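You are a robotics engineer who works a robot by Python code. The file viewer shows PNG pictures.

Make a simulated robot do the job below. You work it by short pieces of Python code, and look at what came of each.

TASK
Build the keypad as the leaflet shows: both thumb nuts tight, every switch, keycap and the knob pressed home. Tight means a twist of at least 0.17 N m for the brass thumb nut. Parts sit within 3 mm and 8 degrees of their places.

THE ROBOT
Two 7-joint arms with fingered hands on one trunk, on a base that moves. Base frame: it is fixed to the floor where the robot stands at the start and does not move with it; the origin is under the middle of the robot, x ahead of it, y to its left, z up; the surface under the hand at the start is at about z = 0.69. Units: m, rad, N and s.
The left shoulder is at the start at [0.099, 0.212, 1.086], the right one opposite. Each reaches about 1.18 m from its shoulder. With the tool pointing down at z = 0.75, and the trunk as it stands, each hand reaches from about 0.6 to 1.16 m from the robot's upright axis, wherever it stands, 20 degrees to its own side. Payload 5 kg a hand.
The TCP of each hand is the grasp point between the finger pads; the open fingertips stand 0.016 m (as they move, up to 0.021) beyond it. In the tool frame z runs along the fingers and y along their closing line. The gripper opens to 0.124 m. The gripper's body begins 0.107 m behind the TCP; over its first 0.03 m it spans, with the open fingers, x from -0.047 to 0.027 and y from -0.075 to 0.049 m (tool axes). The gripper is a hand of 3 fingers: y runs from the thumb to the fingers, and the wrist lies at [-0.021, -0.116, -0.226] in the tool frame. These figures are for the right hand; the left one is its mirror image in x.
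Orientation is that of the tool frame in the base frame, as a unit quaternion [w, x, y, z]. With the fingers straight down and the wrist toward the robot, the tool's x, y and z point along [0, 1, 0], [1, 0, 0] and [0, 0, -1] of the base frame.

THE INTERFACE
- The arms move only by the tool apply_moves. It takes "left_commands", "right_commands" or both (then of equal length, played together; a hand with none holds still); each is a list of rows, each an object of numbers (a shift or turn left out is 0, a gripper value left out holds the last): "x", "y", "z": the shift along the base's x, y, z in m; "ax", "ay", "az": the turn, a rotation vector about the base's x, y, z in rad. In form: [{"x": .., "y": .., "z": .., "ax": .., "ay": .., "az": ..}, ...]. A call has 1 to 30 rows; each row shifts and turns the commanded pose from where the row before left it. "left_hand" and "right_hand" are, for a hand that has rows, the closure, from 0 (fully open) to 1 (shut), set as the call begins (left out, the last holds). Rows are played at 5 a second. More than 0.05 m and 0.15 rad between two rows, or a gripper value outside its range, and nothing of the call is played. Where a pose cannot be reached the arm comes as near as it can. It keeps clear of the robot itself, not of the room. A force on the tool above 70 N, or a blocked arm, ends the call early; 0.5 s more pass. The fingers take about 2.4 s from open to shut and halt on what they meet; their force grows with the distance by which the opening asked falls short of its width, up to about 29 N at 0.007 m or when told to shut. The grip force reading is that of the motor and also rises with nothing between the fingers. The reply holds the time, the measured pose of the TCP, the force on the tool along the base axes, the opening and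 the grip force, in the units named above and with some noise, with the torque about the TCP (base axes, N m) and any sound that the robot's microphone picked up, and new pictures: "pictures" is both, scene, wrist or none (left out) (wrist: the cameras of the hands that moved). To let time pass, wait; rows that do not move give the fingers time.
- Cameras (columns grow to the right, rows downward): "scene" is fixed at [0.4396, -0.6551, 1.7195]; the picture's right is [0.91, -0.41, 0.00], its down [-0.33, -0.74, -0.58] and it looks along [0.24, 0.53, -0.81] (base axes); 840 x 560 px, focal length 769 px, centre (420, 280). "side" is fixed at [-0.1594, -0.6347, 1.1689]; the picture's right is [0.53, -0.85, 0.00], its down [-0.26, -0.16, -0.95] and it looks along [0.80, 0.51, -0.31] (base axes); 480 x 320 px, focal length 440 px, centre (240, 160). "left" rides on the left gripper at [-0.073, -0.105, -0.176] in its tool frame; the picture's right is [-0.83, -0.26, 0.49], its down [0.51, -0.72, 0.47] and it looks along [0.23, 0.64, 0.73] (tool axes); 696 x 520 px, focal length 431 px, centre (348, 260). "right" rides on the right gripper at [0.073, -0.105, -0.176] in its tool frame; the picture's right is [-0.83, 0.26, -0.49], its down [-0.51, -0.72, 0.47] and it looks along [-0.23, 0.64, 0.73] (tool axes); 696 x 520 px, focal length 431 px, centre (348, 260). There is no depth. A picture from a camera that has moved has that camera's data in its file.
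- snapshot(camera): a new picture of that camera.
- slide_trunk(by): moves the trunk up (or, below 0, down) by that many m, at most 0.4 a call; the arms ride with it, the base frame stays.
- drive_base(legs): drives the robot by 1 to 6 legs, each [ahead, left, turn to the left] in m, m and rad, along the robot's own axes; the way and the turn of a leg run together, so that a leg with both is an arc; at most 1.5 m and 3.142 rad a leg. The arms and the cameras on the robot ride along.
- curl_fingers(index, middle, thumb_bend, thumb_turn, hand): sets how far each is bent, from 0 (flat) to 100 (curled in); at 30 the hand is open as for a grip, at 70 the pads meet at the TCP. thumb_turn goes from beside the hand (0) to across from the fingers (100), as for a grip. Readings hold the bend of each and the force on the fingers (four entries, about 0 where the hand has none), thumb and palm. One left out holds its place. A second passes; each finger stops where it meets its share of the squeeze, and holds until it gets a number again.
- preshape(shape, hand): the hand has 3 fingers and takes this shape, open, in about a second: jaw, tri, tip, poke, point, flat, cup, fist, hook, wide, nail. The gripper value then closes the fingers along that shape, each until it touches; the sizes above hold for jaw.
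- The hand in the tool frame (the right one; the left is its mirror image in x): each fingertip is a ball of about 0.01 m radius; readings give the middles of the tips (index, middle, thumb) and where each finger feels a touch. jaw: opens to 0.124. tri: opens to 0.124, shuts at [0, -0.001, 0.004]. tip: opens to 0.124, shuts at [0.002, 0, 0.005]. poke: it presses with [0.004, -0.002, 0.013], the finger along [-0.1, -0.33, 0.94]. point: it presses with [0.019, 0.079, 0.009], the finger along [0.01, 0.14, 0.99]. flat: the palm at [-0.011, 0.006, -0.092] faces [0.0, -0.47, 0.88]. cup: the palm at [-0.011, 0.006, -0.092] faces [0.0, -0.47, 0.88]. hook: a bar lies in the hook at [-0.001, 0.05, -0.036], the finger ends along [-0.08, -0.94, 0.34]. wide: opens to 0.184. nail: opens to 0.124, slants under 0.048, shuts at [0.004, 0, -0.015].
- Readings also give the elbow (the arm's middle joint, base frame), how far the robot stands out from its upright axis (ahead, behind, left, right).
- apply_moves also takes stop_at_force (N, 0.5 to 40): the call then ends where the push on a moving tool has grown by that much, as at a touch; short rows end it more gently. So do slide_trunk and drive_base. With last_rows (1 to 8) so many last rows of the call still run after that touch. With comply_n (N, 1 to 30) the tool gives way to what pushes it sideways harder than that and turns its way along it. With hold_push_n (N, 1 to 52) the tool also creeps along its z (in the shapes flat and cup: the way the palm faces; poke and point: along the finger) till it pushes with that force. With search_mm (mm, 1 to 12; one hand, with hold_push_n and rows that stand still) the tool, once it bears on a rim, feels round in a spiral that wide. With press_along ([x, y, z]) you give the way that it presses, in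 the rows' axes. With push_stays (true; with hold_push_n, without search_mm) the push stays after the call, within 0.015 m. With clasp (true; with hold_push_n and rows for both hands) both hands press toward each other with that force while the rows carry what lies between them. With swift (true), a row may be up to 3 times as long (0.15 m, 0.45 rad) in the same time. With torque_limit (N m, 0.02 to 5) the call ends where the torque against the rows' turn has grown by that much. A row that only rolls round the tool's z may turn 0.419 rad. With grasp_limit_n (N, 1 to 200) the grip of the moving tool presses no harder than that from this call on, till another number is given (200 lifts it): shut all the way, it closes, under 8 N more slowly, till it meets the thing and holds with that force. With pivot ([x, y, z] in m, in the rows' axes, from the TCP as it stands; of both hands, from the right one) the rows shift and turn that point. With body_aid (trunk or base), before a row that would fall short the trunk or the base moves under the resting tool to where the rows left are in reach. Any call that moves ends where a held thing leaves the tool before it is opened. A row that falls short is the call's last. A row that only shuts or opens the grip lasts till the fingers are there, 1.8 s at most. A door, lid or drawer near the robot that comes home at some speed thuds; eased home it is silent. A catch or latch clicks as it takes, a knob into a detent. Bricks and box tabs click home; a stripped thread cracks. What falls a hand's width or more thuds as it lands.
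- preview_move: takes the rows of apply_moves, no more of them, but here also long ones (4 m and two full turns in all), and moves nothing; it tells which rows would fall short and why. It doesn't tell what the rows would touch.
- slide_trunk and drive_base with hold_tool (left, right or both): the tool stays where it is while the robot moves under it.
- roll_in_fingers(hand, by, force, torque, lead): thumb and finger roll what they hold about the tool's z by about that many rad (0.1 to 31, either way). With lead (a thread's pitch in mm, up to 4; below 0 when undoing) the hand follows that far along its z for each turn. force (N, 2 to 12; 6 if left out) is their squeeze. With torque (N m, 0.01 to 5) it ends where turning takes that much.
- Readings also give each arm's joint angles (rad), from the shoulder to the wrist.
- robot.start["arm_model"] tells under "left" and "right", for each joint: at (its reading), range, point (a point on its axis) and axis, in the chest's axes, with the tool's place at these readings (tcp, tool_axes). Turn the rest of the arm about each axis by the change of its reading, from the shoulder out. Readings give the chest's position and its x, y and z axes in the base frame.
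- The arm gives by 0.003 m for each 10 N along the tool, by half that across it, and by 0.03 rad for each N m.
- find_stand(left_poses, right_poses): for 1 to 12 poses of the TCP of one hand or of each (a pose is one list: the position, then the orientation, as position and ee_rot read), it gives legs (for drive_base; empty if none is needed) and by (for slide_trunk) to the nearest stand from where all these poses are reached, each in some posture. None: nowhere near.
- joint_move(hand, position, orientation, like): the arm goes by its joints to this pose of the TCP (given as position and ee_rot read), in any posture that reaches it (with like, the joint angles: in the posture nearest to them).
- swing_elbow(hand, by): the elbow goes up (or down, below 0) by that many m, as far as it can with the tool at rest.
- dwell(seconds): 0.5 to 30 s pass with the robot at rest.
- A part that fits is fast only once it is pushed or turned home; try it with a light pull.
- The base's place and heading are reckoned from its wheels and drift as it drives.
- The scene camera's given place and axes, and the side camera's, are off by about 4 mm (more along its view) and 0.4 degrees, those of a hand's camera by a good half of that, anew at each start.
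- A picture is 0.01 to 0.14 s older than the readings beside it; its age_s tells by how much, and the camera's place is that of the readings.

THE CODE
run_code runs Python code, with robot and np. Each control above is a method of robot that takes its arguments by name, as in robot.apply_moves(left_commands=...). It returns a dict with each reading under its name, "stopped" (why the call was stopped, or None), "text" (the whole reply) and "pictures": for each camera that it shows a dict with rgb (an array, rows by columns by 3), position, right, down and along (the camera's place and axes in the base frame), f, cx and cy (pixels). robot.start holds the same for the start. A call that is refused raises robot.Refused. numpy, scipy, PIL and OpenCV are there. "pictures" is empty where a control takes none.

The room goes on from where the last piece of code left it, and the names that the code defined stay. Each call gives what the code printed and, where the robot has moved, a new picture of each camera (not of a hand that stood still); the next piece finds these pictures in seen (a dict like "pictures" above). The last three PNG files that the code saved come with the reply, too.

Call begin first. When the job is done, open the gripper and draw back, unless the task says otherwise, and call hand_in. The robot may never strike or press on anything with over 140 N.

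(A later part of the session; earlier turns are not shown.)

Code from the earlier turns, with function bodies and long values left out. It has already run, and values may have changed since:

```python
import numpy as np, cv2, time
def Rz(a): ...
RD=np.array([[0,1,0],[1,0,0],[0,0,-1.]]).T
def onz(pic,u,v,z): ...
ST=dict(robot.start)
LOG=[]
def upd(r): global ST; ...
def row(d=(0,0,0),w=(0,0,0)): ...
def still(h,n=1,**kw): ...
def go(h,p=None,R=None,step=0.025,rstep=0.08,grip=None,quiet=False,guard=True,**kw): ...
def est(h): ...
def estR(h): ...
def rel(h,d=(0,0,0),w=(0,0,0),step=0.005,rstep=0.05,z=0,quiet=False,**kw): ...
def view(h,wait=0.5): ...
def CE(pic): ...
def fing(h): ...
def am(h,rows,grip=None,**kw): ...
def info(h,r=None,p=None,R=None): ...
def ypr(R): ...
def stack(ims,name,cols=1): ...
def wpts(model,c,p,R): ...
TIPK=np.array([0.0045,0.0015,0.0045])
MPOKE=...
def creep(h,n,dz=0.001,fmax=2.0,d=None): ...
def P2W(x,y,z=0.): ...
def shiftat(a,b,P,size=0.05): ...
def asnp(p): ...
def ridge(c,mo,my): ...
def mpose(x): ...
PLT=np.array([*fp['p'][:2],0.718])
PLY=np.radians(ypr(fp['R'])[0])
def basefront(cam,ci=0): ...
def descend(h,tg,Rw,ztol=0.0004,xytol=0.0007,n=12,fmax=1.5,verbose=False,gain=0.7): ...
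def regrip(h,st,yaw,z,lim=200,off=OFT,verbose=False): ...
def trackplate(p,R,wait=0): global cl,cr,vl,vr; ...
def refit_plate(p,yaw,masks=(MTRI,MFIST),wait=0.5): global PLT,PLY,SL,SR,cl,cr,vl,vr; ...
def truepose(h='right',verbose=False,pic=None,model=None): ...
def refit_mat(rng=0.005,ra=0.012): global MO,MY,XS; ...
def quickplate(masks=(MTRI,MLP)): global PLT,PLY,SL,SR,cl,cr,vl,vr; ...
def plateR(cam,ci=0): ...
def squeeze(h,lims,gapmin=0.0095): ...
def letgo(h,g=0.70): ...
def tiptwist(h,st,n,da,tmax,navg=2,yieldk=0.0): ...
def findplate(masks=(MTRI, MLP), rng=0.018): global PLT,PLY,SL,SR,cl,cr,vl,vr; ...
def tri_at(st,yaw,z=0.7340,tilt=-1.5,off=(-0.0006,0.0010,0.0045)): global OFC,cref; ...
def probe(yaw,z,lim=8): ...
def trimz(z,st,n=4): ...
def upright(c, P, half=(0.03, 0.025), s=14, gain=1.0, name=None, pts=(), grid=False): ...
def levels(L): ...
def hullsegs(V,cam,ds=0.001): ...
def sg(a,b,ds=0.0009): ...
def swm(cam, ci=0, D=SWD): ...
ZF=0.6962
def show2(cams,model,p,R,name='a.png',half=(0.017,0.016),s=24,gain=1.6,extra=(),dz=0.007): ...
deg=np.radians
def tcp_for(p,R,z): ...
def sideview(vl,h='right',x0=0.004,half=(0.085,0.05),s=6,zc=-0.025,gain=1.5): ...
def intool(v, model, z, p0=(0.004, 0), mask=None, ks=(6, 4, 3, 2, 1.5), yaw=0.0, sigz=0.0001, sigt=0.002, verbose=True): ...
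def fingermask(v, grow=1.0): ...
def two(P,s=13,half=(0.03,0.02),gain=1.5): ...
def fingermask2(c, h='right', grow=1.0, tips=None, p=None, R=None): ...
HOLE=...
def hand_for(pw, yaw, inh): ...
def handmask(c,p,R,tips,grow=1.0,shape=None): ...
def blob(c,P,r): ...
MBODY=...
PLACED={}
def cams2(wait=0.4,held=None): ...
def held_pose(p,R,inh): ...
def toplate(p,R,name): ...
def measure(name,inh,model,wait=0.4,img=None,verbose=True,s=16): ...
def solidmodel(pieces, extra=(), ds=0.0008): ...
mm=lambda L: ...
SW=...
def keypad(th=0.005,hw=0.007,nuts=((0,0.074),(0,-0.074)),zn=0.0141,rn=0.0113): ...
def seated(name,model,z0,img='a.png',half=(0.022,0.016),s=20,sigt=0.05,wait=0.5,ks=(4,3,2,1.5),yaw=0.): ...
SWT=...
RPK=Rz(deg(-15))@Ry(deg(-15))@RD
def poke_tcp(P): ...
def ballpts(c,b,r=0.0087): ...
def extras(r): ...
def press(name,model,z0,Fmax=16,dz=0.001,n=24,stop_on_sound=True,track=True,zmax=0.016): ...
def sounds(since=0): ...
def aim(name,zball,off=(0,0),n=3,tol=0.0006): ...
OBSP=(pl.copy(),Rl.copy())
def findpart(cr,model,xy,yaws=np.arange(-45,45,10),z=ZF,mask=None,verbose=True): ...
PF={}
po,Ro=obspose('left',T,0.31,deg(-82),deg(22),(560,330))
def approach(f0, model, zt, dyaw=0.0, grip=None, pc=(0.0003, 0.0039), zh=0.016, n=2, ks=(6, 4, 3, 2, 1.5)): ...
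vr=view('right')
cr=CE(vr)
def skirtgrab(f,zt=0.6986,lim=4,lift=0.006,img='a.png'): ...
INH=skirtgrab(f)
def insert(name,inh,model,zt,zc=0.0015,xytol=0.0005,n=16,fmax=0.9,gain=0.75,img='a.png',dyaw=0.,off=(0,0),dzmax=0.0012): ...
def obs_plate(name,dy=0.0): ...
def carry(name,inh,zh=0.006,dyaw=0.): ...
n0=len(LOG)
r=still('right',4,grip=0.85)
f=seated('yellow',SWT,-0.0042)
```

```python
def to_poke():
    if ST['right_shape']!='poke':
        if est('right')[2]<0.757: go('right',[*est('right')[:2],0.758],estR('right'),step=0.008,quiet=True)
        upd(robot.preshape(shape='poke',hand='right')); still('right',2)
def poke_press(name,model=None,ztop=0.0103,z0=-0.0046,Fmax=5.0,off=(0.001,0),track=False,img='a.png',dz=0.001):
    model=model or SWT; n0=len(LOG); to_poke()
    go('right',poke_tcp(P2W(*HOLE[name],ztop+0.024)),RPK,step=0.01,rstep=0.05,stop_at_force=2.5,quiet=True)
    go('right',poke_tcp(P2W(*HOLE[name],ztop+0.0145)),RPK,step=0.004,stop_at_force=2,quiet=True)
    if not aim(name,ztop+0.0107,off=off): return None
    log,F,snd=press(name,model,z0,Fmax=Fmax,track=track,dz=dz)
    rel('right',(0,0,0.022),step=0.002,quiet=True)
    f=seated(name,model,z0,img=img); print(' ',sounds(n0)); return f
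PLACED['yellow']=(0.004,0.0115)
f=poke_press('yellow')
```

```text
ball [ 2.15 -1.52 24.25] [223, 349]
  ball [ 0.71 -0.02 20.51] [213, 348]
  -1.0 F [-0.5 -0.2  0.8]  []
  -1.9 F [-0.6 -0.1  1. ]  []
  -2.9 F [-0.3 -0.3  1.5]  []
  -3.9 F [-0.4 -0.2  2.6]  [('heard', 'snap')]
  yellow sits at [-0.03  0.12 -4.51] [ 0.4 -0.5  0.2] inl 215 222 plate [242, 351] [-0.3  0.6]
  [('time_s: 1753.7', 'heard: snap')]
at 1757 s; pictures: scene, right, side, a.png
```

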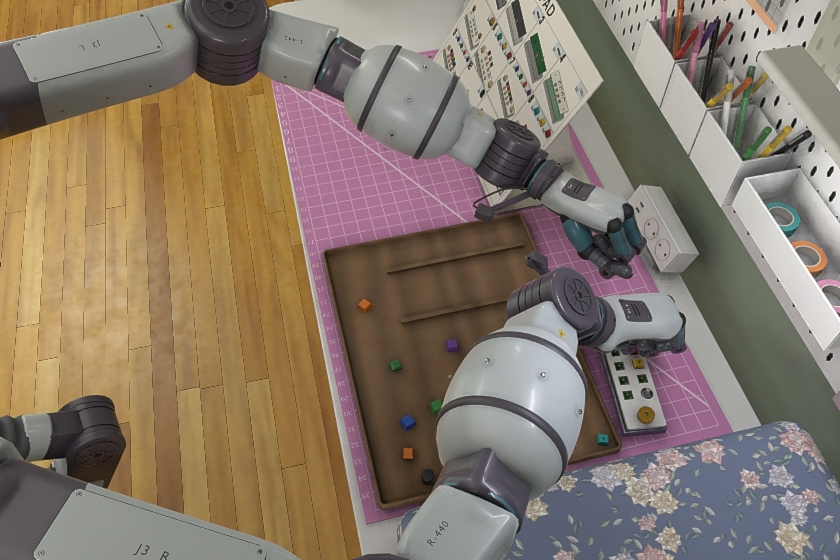

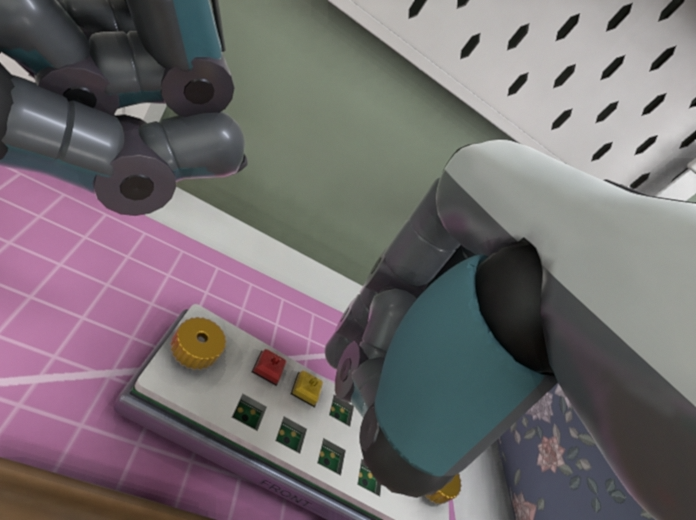

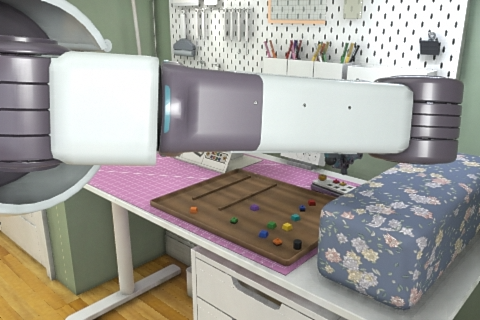

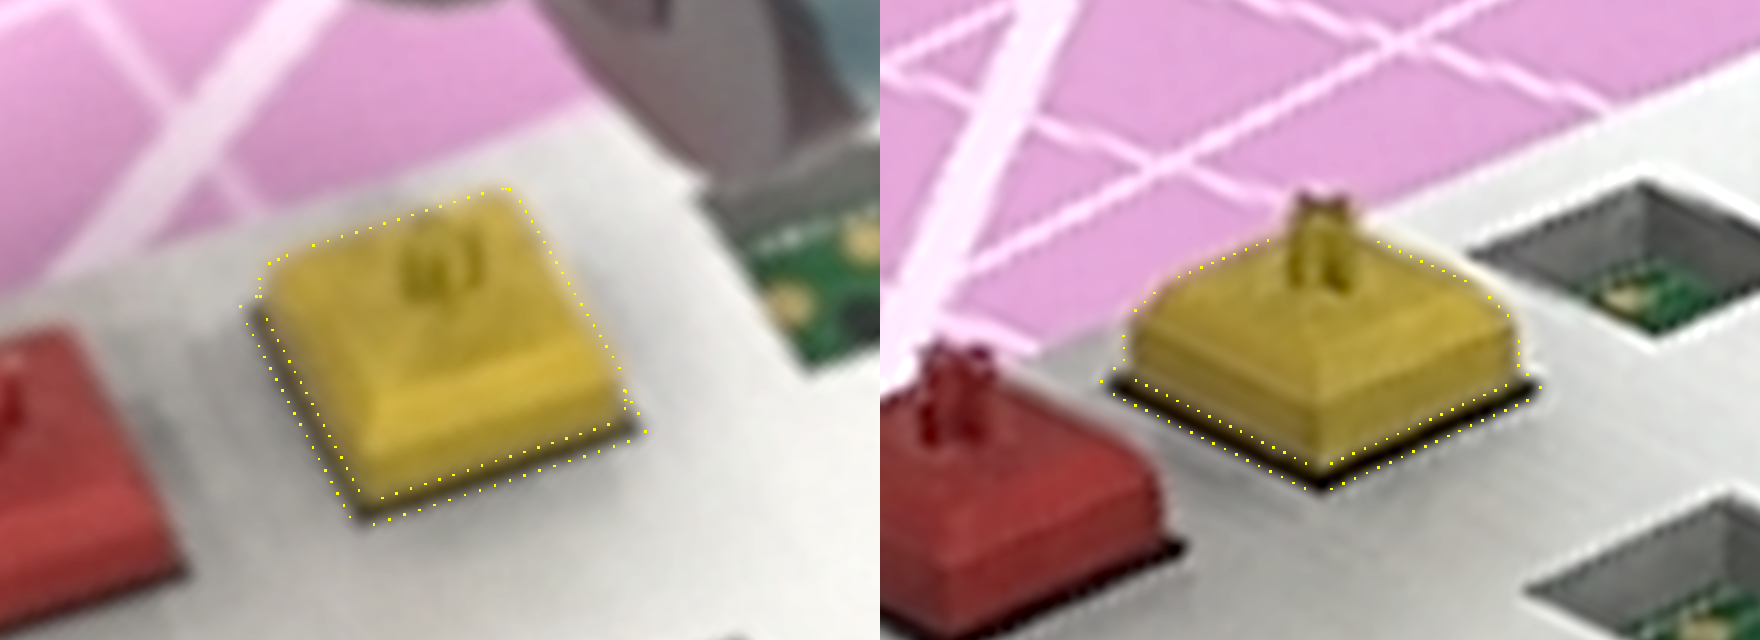

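```python
OBST=(po.copy(),Ro.copy())
pt0=PF['sw_teal']['p']
go('right',poke_tcp([0.93,-0.30,0.765]),RPK,step=0.012,quiet=True)
go('right',poke_tcp(pt0+[0,0,0.06]),RPK,step=0.015,quiet=True)
go('left',OBST[0]+[0.01,0,0],OBST[1],step=0.015,stop_at_force=3)
go('right',poke_tcp(pt0+[0,0,0.034]),RPK,step=0.006,stop_at_force=2)
vr=view('right'); cr=CE(vr)
f=findpart(cr,swm,pt0,[-36,-31,-26],mask=MPOKE)
go('right',poke_tcp(f['p']+[0.0005,0,0.0262]),RPK,step=0.004,stop_at_force=2)
vr=view('right'); vl=view('left',0); b=est('right')+estR('right')@TIPK
stack([upright(c,f['p']+[0,0,0.016],(0.028,0.022),16,1.8,pts=[ballpts(c,b),wpts(swm,c,f['p'],f['R'])])['im'] for c in (CE(vr),CE(vl))],'a.png',2)
```

```text
L t=1764.8 p=[ 0.913  -0.2288  0.7806] est=[ 0.9125 -0.2287  0.7807] F=[0.0, 0.0, 0.1] T=[-0.04, -0.01, 0.0] gap=0.0000 gf=0.0 elz=1.01 eR=[0.008, -0.003, 0.002]
R t=1766.3 p=[ 0.86   -0.3512  0.7332] est=[ 0.8602 -0.3509  0.7338] F=[-0.1, -0.2, -1.2] T=[-0.01, 0.05, -0.01] gap=0.0001 gf=0.0 elz=1.04 eR=[0.003, 0.005, -0.004]
  part [ 0.8631 -0.3461  0.6962] yaw -30.9 inl 38 60
R t=1767.6 p=[ 0.861  -0.3509  0.727 ] est=[ 0.8602 -0.3501  0.7265] F=[-0.3, 0.2, 0.2] T=[0.01, 0.03, -0.02] gap=0.0001 gf=0.0 elz=1.03 eR=[0.0, 0.004, 0.004]
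at 1768 s; pictures: scene, right, left, side, a.png
```

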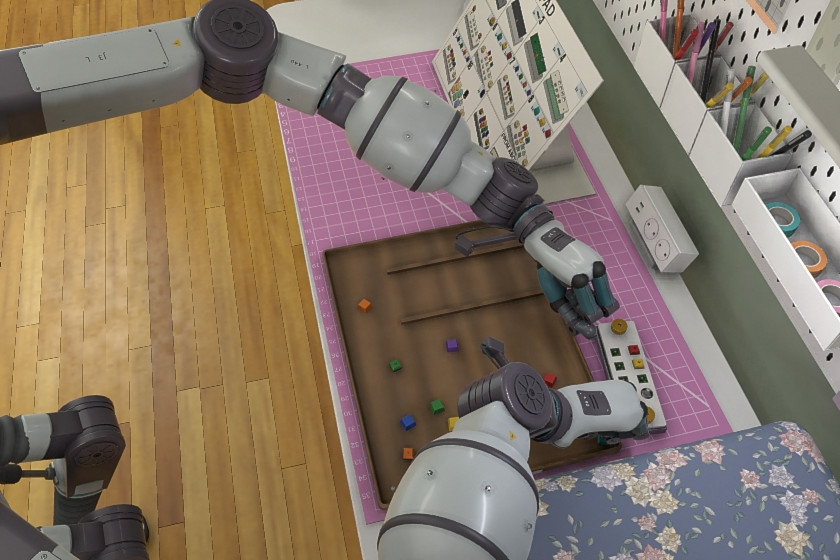

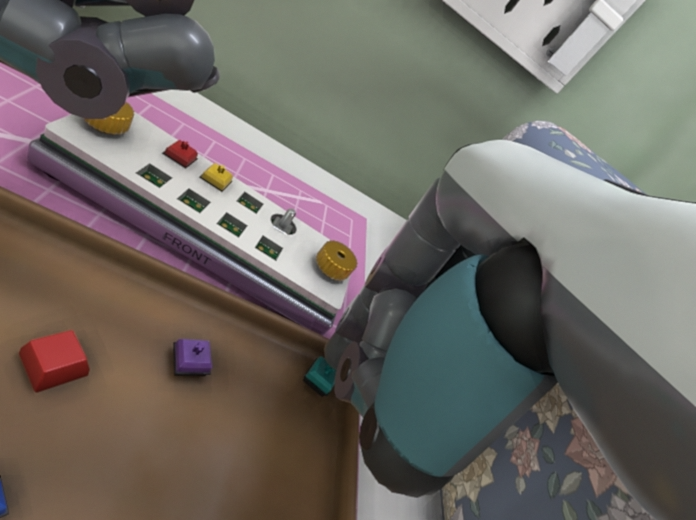

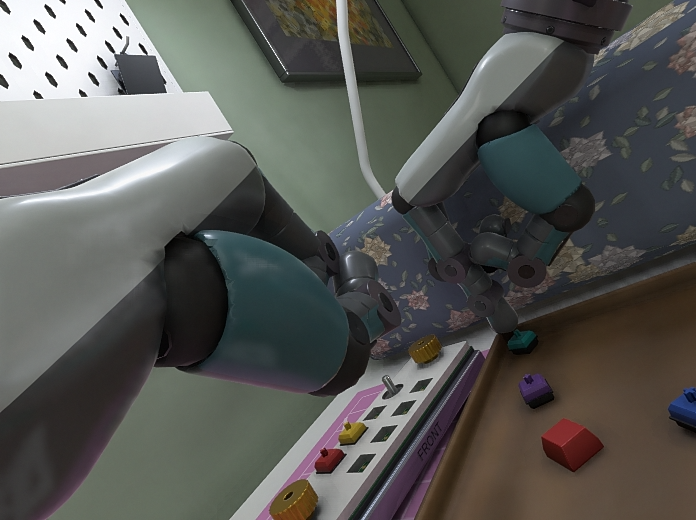

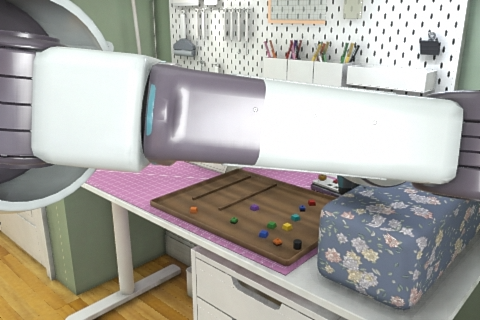

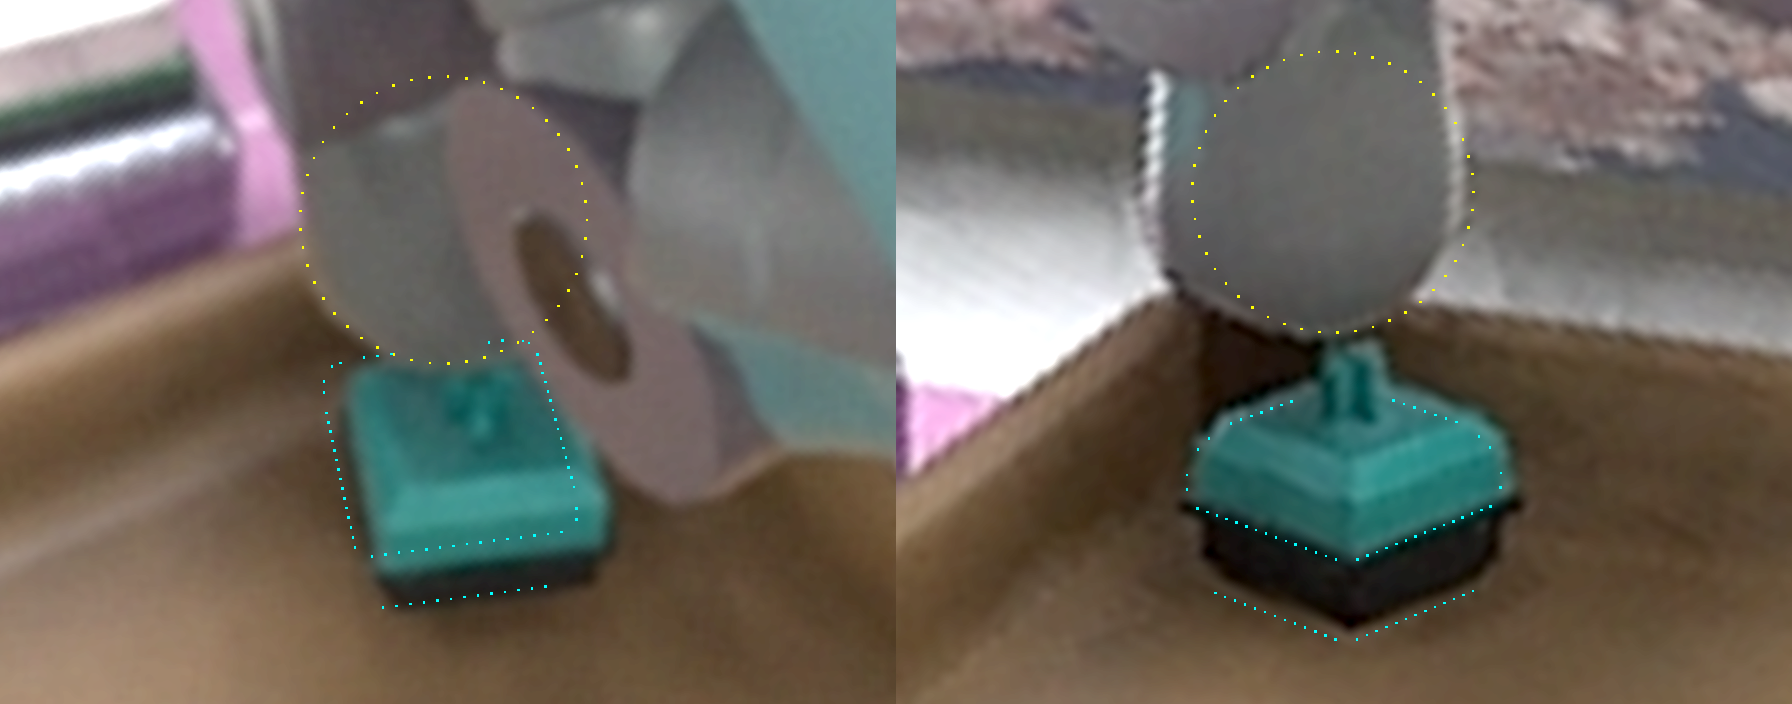

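```python
rel('right',(-0.0014,-0.0016,0),quiet=True)
F=creep('right',6,fmax=0.9); fing('right')
def dragview(s=14):
    vr=view('right'); vl=view('left',0); b=est('right')+estR('right')@TIPK; P=np.array([b[0],b[1],ZF+0.014])
    return [upright(c,P,(0.028,0.018),s,1.8)['im'] for c in (CE(vr),CE(vl))]
i1=dragview()
u=np.array([0.815,-0.312,0])-[0.863,-0.347,0]; u/=np.linalg.norm(u)
r=am('right',[row(u*0.001)]*6); info('right',r); fing('right')
i2=dragview(); print(ST['right_mean force']); stack(i1+i2,'a.png',2)
```

```text
z=0.7259 F [-0.07 -0.19  0.55] gap 0.0001 []
   z=0.7249 F [-0.3   0.29 -0.15] gap 0.0001 []
   z=0.7241 F [-0.01  0.13  0.77] gap 0.0001 []
   z=0.7233 F [ 0.   -0.28  2.88] gap 0.0001 []
  tips [[0.0034, 0.0011, 0.0042], [-0.0129, -0.004, -0.0574], [0.0087, -0.0047, -0.0496]] forces [2.6, 0.1, 0.1, 0.0, 0.0, 0.1] gap 0.0001 gf 0.1
R t=1774.9 p=[ 0.8559 -0.3497  0.724 ] est=[ 0.8552 -0.3488  0.7234] F=[0.5, -0.5, 1.8] T=[0.03, 0.01, 0.0] gap=0.0001 gf=0.0 elz=1.03 |right_touch: [[0.0048, -0.0009, 0.0121], None, None]
  tips [[0.0034, 0.0011, 0.0042], [-0.0129, -0.004, -0.0574], [0.0087, -0.0047, -0.0496]] forces [2.2, 0.0, 0.0, 0.0, 0.1, 0.1] gap 0.0001 gf 0.0
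[0.17, -0.26, 2.17]
at 1775 s; pictures: scene, right, side, a.png
```

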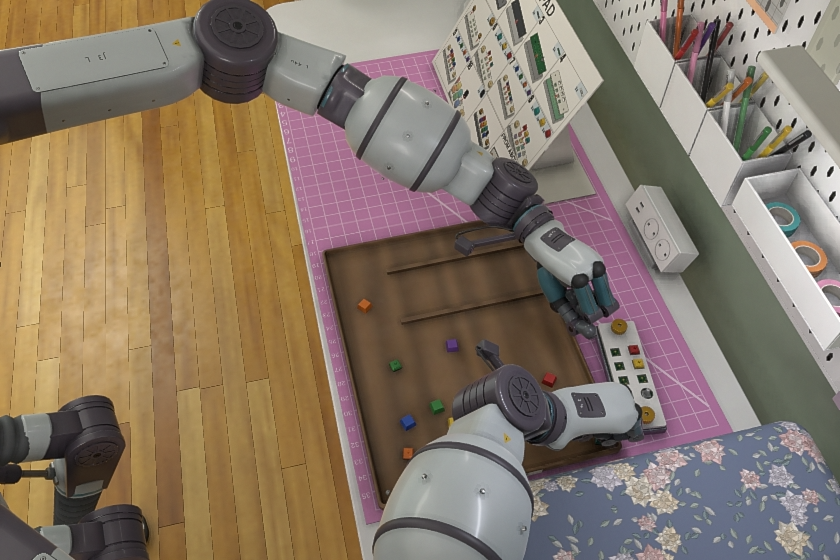

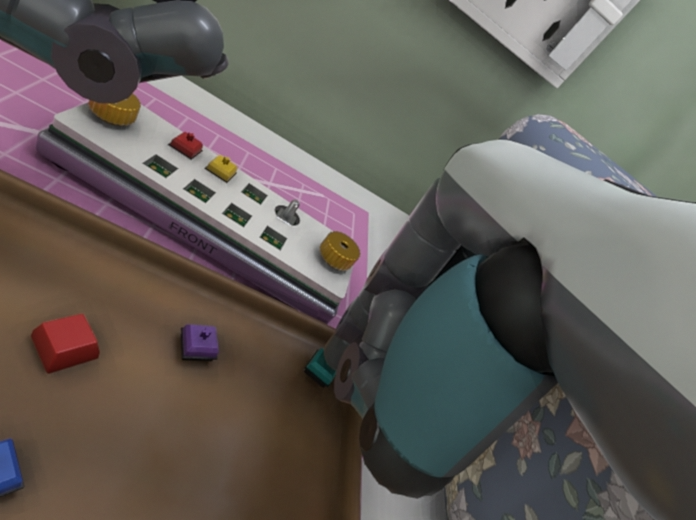

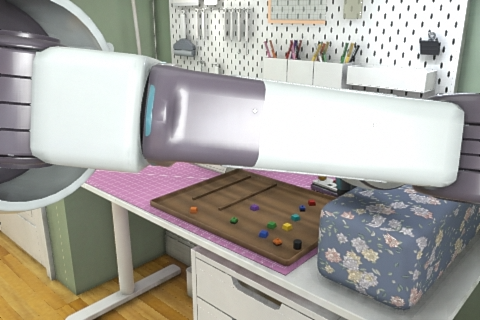

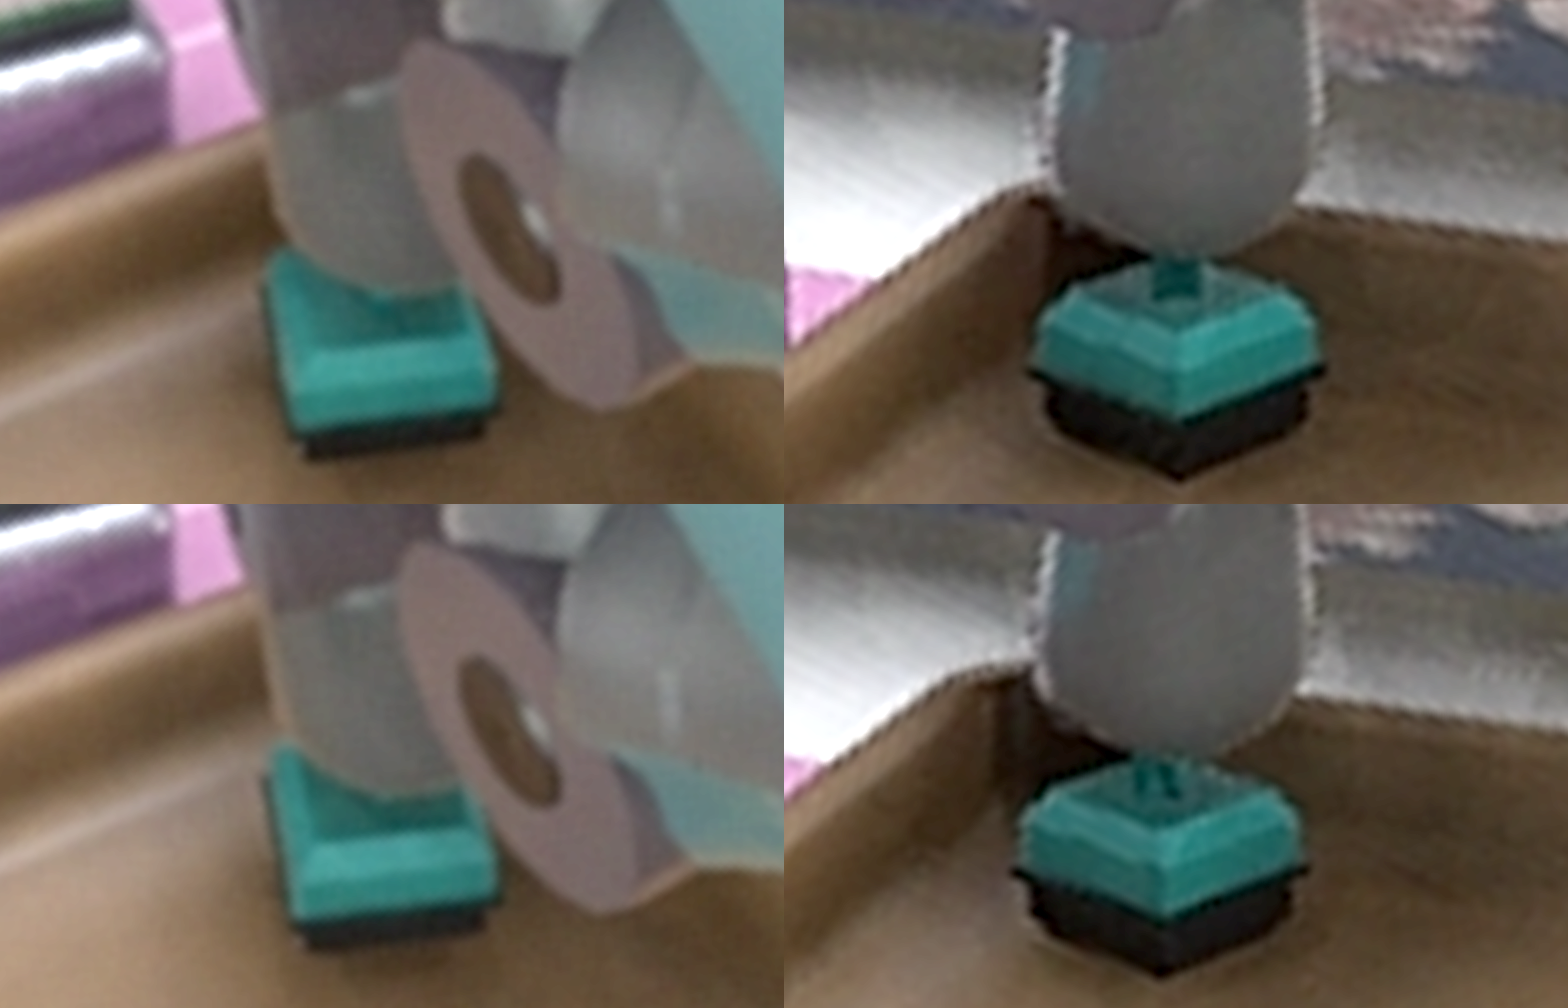

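```python
def colcent(v,box=(295,330,345,400),test=lambda a:(a[...,1]>a[...,0]*1.4+5)):
    a=np.asarray(v['rgb']).astype(float)[box[1]:box[3],box[0]:box[2]]; m=test(a); ii,jj=np.nonzero(m); return np.array([jj.mean(),ii.mean(),m.sum()])
c0=colcent(view('right',0)); print(c0)
for k in range(6):
    r=am('right',[row(u*0.0015)]*6+[row()]*2); c=colcent(view('right',0)); F=ST['right_mean force']
    print(k,est('right'),F,np.round(c-c0,1),ST['right_finger forces'][0])
    if np.linalg.norm((c-c0)[:2])>2.5 or r['stopped']: break
    if ST['right_finger forces'][0]<1.0: rel('right',(0,0,-0.0005),quiet=True)
stack(dragview(),'a.png',2)
```

```text
[ 25.8114  38.1467 525.    ]
0 [ 0.8479 -0.3433  0.7233] [-0.07, -0.23, 2.54] [   0.7   -1.2 -114. ] 2.4
1 [ 0.8407 -0.3379  0.7234] [0.42, 0.05, 2.09] [   2.3   -6.9 -172. ] 1.5
at 1780 s; pictures: scene, right, side, a.png
```

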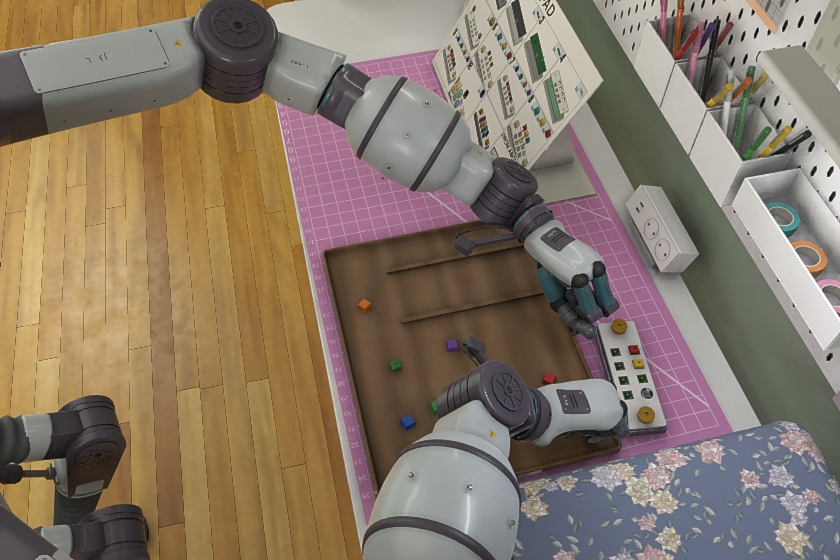

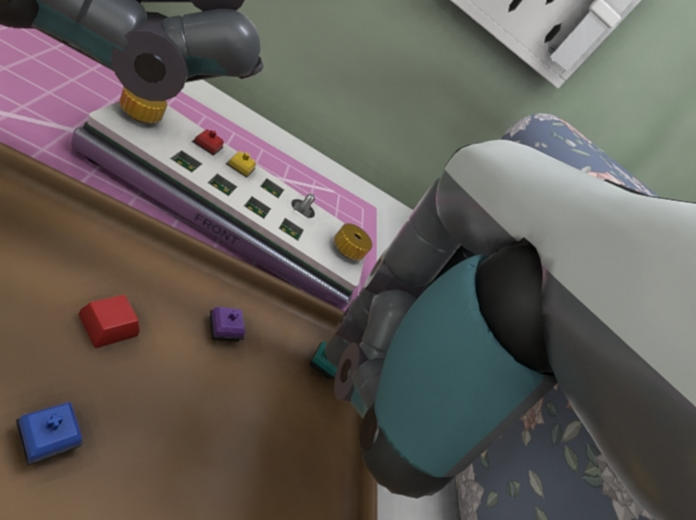

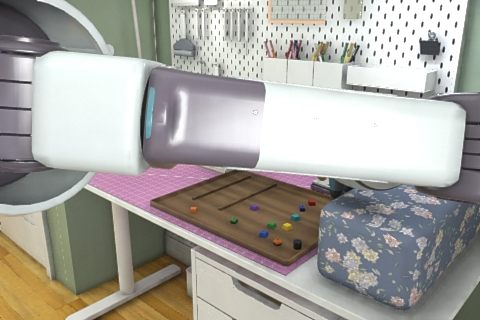

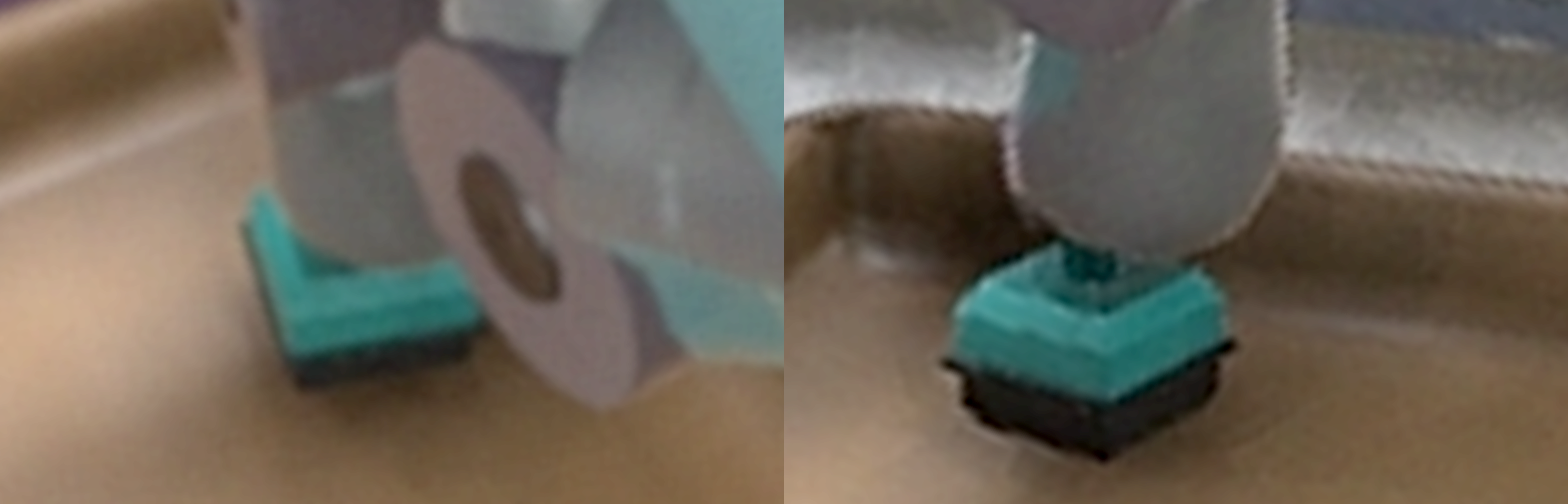

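```python
def locate_under(model=swm,guess=None,yaw0=-31,mask=None):
    vr=view('right'); cr=CE(vr); b=est('right')+estR('right')@TIPK
    return findpart(cr,model,b[:2] if guess is None else guess,[yaw0-8,yaw0,yaw0+8],mask=MPOKE if mask is None else mask)
goal=np.array([0.815,-0.312]); ya=-31; g=(est('right')+estR('right')@TIPK)[:2]-u[:2]*0.003
for it in range(4):
    rel('right',(0,0,0.012),step=0.002,quiet=True)
    f=locate_under(guess=g,yaw0=ya); ya=ypr(f['R'])[0]
    d=goal-f['p'][:2]
    if np.linalg.norm(d)<0.007 or f['inl']<25: break
    u=np.array([*(d/np.linalg.norm(d)),0])
    go('right',poke_tcp(f['p']-u*0.002+[0,0,0.0255]),RPK,step=0.004,stop_at_force=2,quiet=True)
    F=creep('right',6,fmax=1.2); c0=colcent(view('right',0))
    for k in range(int(min(4,np.ceil(np.linalg.norm(d)/0.006)))):
        r=am('right',[row(u*0.001)]*6+[row()]*2); c=colcent(view('right',0))
        print(k,est('right'),ST['right_mean force'],np.round(c-c0,1),ST['right_finger forces'][0])
        if np.linalg.norm((c-c0)[:2])>4 or r['stopped']: break
    g=(est('right')+estR('right')@TIPK)[:2]
stack(dragview(),'a.png',2)
```

```text
part [ 0.8479 -0.3354  0.6962] yaw -27.1 inl 39 54
   z=0.7244 F [0.24 0.2  0.33] gap 0.0001 []
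   z=0.7235 F [0.72 0.05 1.27] gap 0.0001 []
0 [ 0.841  -0.3367  0.7238] [-0.41, 0.0, 1.21] [   0.2    0.4 -137. ] 3.0
1 [ 0.836  -0.3332  0.7236] [-0.56, -0.42, 0.24] [   1.3   -7.1 -364. ] 0.8
  part [ 0.8397 -0.3318  0.6962] yaw -25.3 inl 37 54
   z=0.7245 F [0.44 0.39 0.14] gap 0.0001 []
   z=0.7236 F [ 0.62 -0.03  0.26] gap 0.0001 []
   z=0.7227 F [0.28 0.02 0.71] gap 0.0001 []
   z=0.7217 F [ 0.84 -0.14  2.44] gap 0.0001 []
0 [ 0.8335 -0.3328  0.7218] [0.77, -0.77, 3.24] [  -2.7    5.9 -277. ] 2.9
  part [ 0.8378 -0.3283  0.6962] yaw -27.1 inl 45 59
   z=0.7245 F [ 0.13  0.08 -0.23] gap 0.0001 []
   z=0.7235 F [-0.29  0.3  -0.13] gap 0.0001 []
   z=0.7222 F [0.03 0.17 0.26] gap 0.0001 []
   z=0.7212 F [-0.17  0.27 -0.18] gap 0.0001 []
   z=0.7201 F [-0.16 -0.47 -0.1 ] gap 0.0001 []
   z=0.7191 F [-0.33  0.02 -0.18] gap 0.0001 []
code197:2: RuntimeWarning: Mean of empty slice.
  a=np.asarray(v['rgb']).astype(float)[box[1]:box[3],box[0]:box[2]]; m=test(a); ii,jj=np.nonzero(m); return np.array([jj.mean(),ii.mean(),m.sum()])
numpy/_core/_methods.py:144: RuntimeWarning: invalid value encountered in scalar divide
  ret = ret.dtype.type(ret / rcount)
0 [ 0.8305 -0.3298  0.7194] [-0.3, 0.16, -0.24] [nan nan 75.] 0.0
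1 [ 0.8254 -0.3261  0.7192] [0.33, -0.17, 0.42] [ nan  nan 371.] 0.0
2 [ 0.8208 -0.3225  0.719 ] [0.1, 0.3, -0.25] [ nan  nan 533.] 0.1
3 [ 0.8162 -0.3191  0.7191] [-0.27, -0.15, 0.07] [ nan  nan 653.] 0.1
  part [ 0.8212 -0.3154  0.6962] yaw -28.1 inl 18 50
at 1819 s; pictures: scene, right, side, a.png
```

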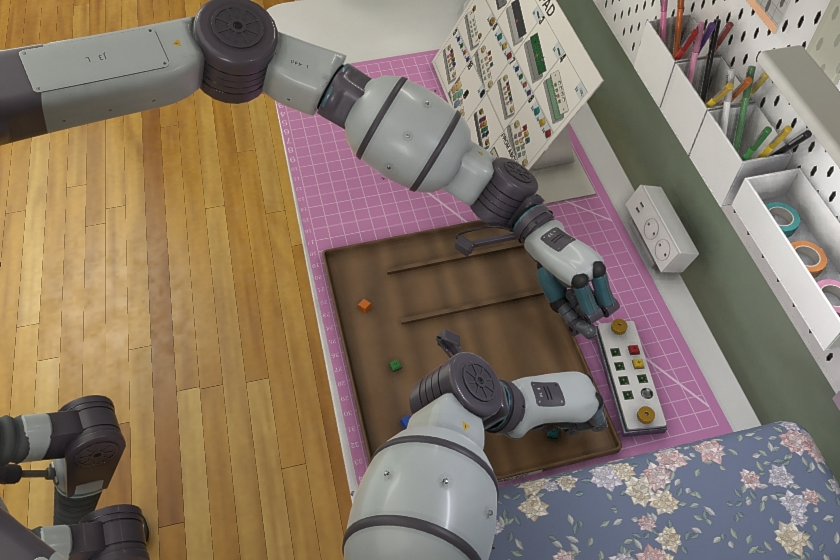

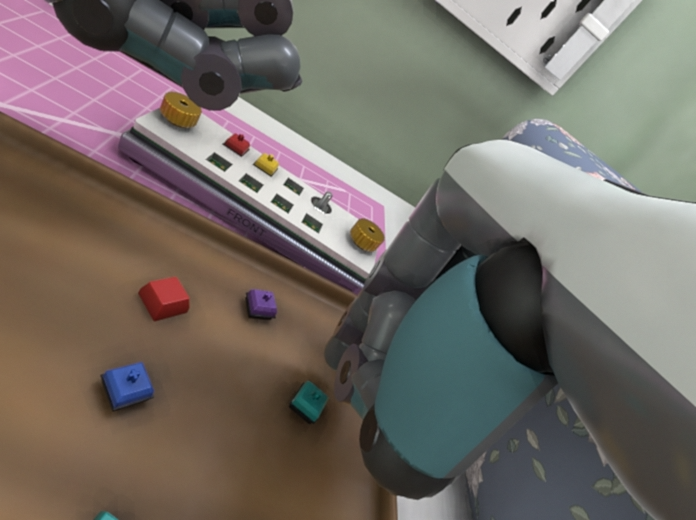

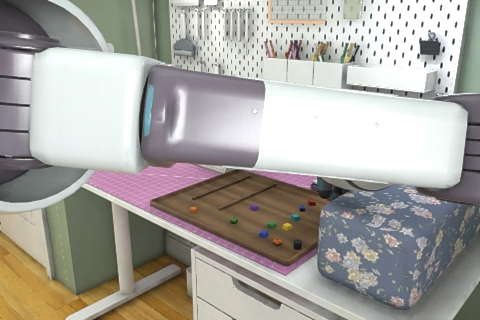

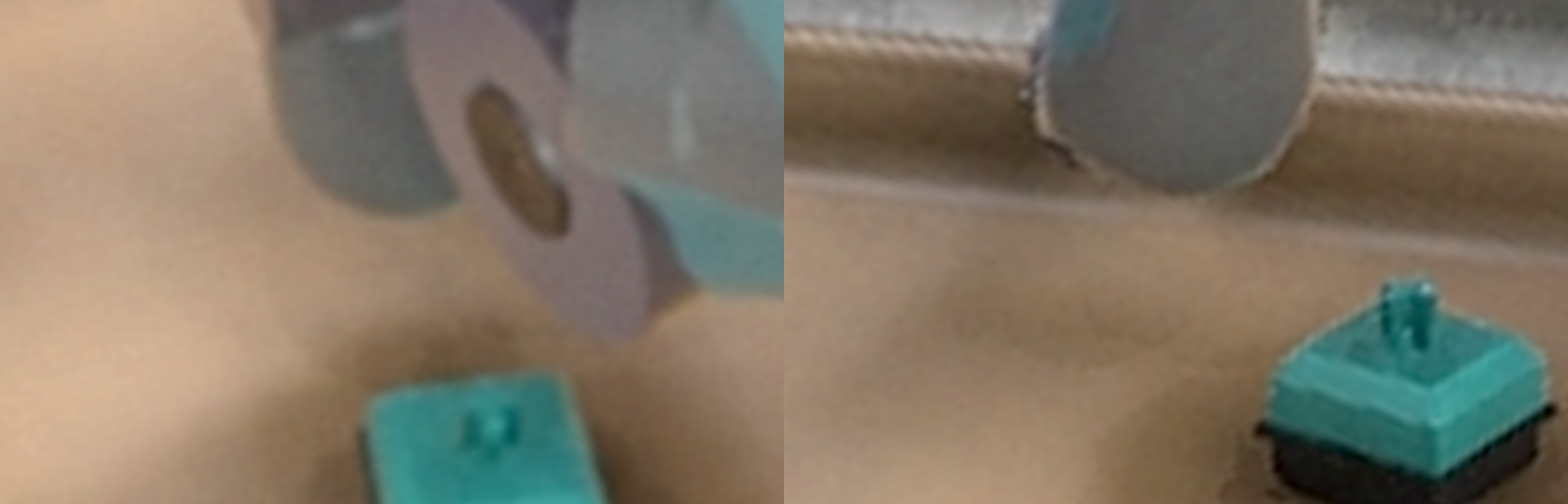

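```python
vr=view('right'); cr=CE(vr); q=onz(cr,309,401,0.705); print(q)
f=findpart(cr,swm,q,[-40,-32,-24,-16],mask=MPOKE)
rel('right',(0,0,0.025),step=0.008,quiet=True)
ya=deg(ypr(f['R'])[0]); Rg=Rz(ya-deg(5))@RD
go('right',tcp_for(f['p'],Rg,0.745),Rg,step=0.012,rstep=0.05,stop_at_force=3)
upd(robot.preshape(shape='nail',hand='right')); still('right',8,grip=0.83)
def skirtgrab(f,zt=0.6986,lim=4,lift=0.006,img='a.png',left=True):
    f=approach(f,swm,zt,dyaw=deg(-5),grip=0.83,zh=0.018,pc=(0.0,0.0039))
    P=f['p']+[0,0,0.008]
    still('right',3,grip=0.89); i1,vr,vl=two(P,s=14,half=(0.028,0.018))
    z0=ZF-est('right')[2]
    r=still('right',8,grip=1.0,grasp_limit_n=lim); info('right',r); fing('right')
    if min(ST['right_finger forces'][0],ST['right_finger forces'][4])>2: rel('right',(0,0,lift),step=0.002,quiet=True); fing('right')
    i2,vr,vl=two(P+[0,0,lift],s=14,half=(0.028,0.018))
    g=intool(vr,swm,z0,mask=fingermask(vr),sigz=0.0003,sigt=0.04,yaw=deg(5),ks=(4,3,2,1.5))
    stack(i1+i2 if left else [i1[0],i2[0]],img,2)
    return dict(p=g['p'].copy(),yaw=deg(ypr(g['R'])[0]))
INH=skirtgrab(f); print(INH)
```

```text
[ 0.8023 -0.3085  0.705 ]
  part [ 0.804  -0.3105  0.6962] yaw -28.7 inl 46 72
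R t=1823.2 p=[ 0.8013 -0.3134  0.7437] est=[ 0.8016 -0.3136  0.7444] F=[-0.6, -0.4, 0.0] T=[0.01, 0.0, 0.01] gap=0.0001 gf=0.1 elz=1.04 eR=[0.006, 0.006, 0.001]
  in hand [ -0.7   4.4 -20.1] yaw 4.1 inl 48 63
  in hand [-0.9  3.7 -8.5] yaw 4.5 inl 41 58
R t=1832.8 p=[ 0.8008 -0.3141  0.6992] est=[ 0.8004 -0.3127  0.6987] F=[-0.4, 0.5, -0.4] T=[0.01, 0.01, 0.01] gap=0.0222 gf=0.1 elz=1.02
R t=1837.1 p=[ 0.8007 -0.3139  0.6993] est=[ 0.8004 -0.3127  0.6987] F=[1.2, 0.2, -0.4] T=[-0.01, -0.03, -0.01] gap=0.0066 gf=4.0 elz=1.02 |left_mean force: [-0.08, -0.01, -0.01] |right_mean force: [0.03, -0.03, 0.01] |right_touch: [[-0.0011, 0.0062, -0.0062], None, [-0.0011, -0.0079, -0.0057]]
  tips [[0.0053, 0.0132, -0.0142], [-0.0125, -0.0038, -0.0662], [0.0018, -0.0156, -0.0155]] forces [4.5, 0.1, 0.0, 0.1, 4.7, 0.1] gap 0.0066 gf 4.0
  tips [[0.0053, 0.0132, -0.0142], [-0.0125, -0.0038, -0.0662], [0.0018, -0.0156, -0.0155]] forces [4.5, 0.0, 0.1, 0.0, 4.5, 0.0] gap 0.0066 gf 3.7
  fit p [ 0.0005  0.005  -0.0025] ypr [ 5.74  0.19 -0.67] dx [  0.5   1.   -0.  -11.9   2.3  12.9] inl 29/50 med 0.26 sd [ 0.33  0.31  0.3  33.58 34.09 29.1 ]
{'p': array([ 0.0005,  0.005 , -0.0025]), 'yaw': np.float64(0.10010308893649886)}
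at 1838 s; pictures: scene, right, side, a.png
```

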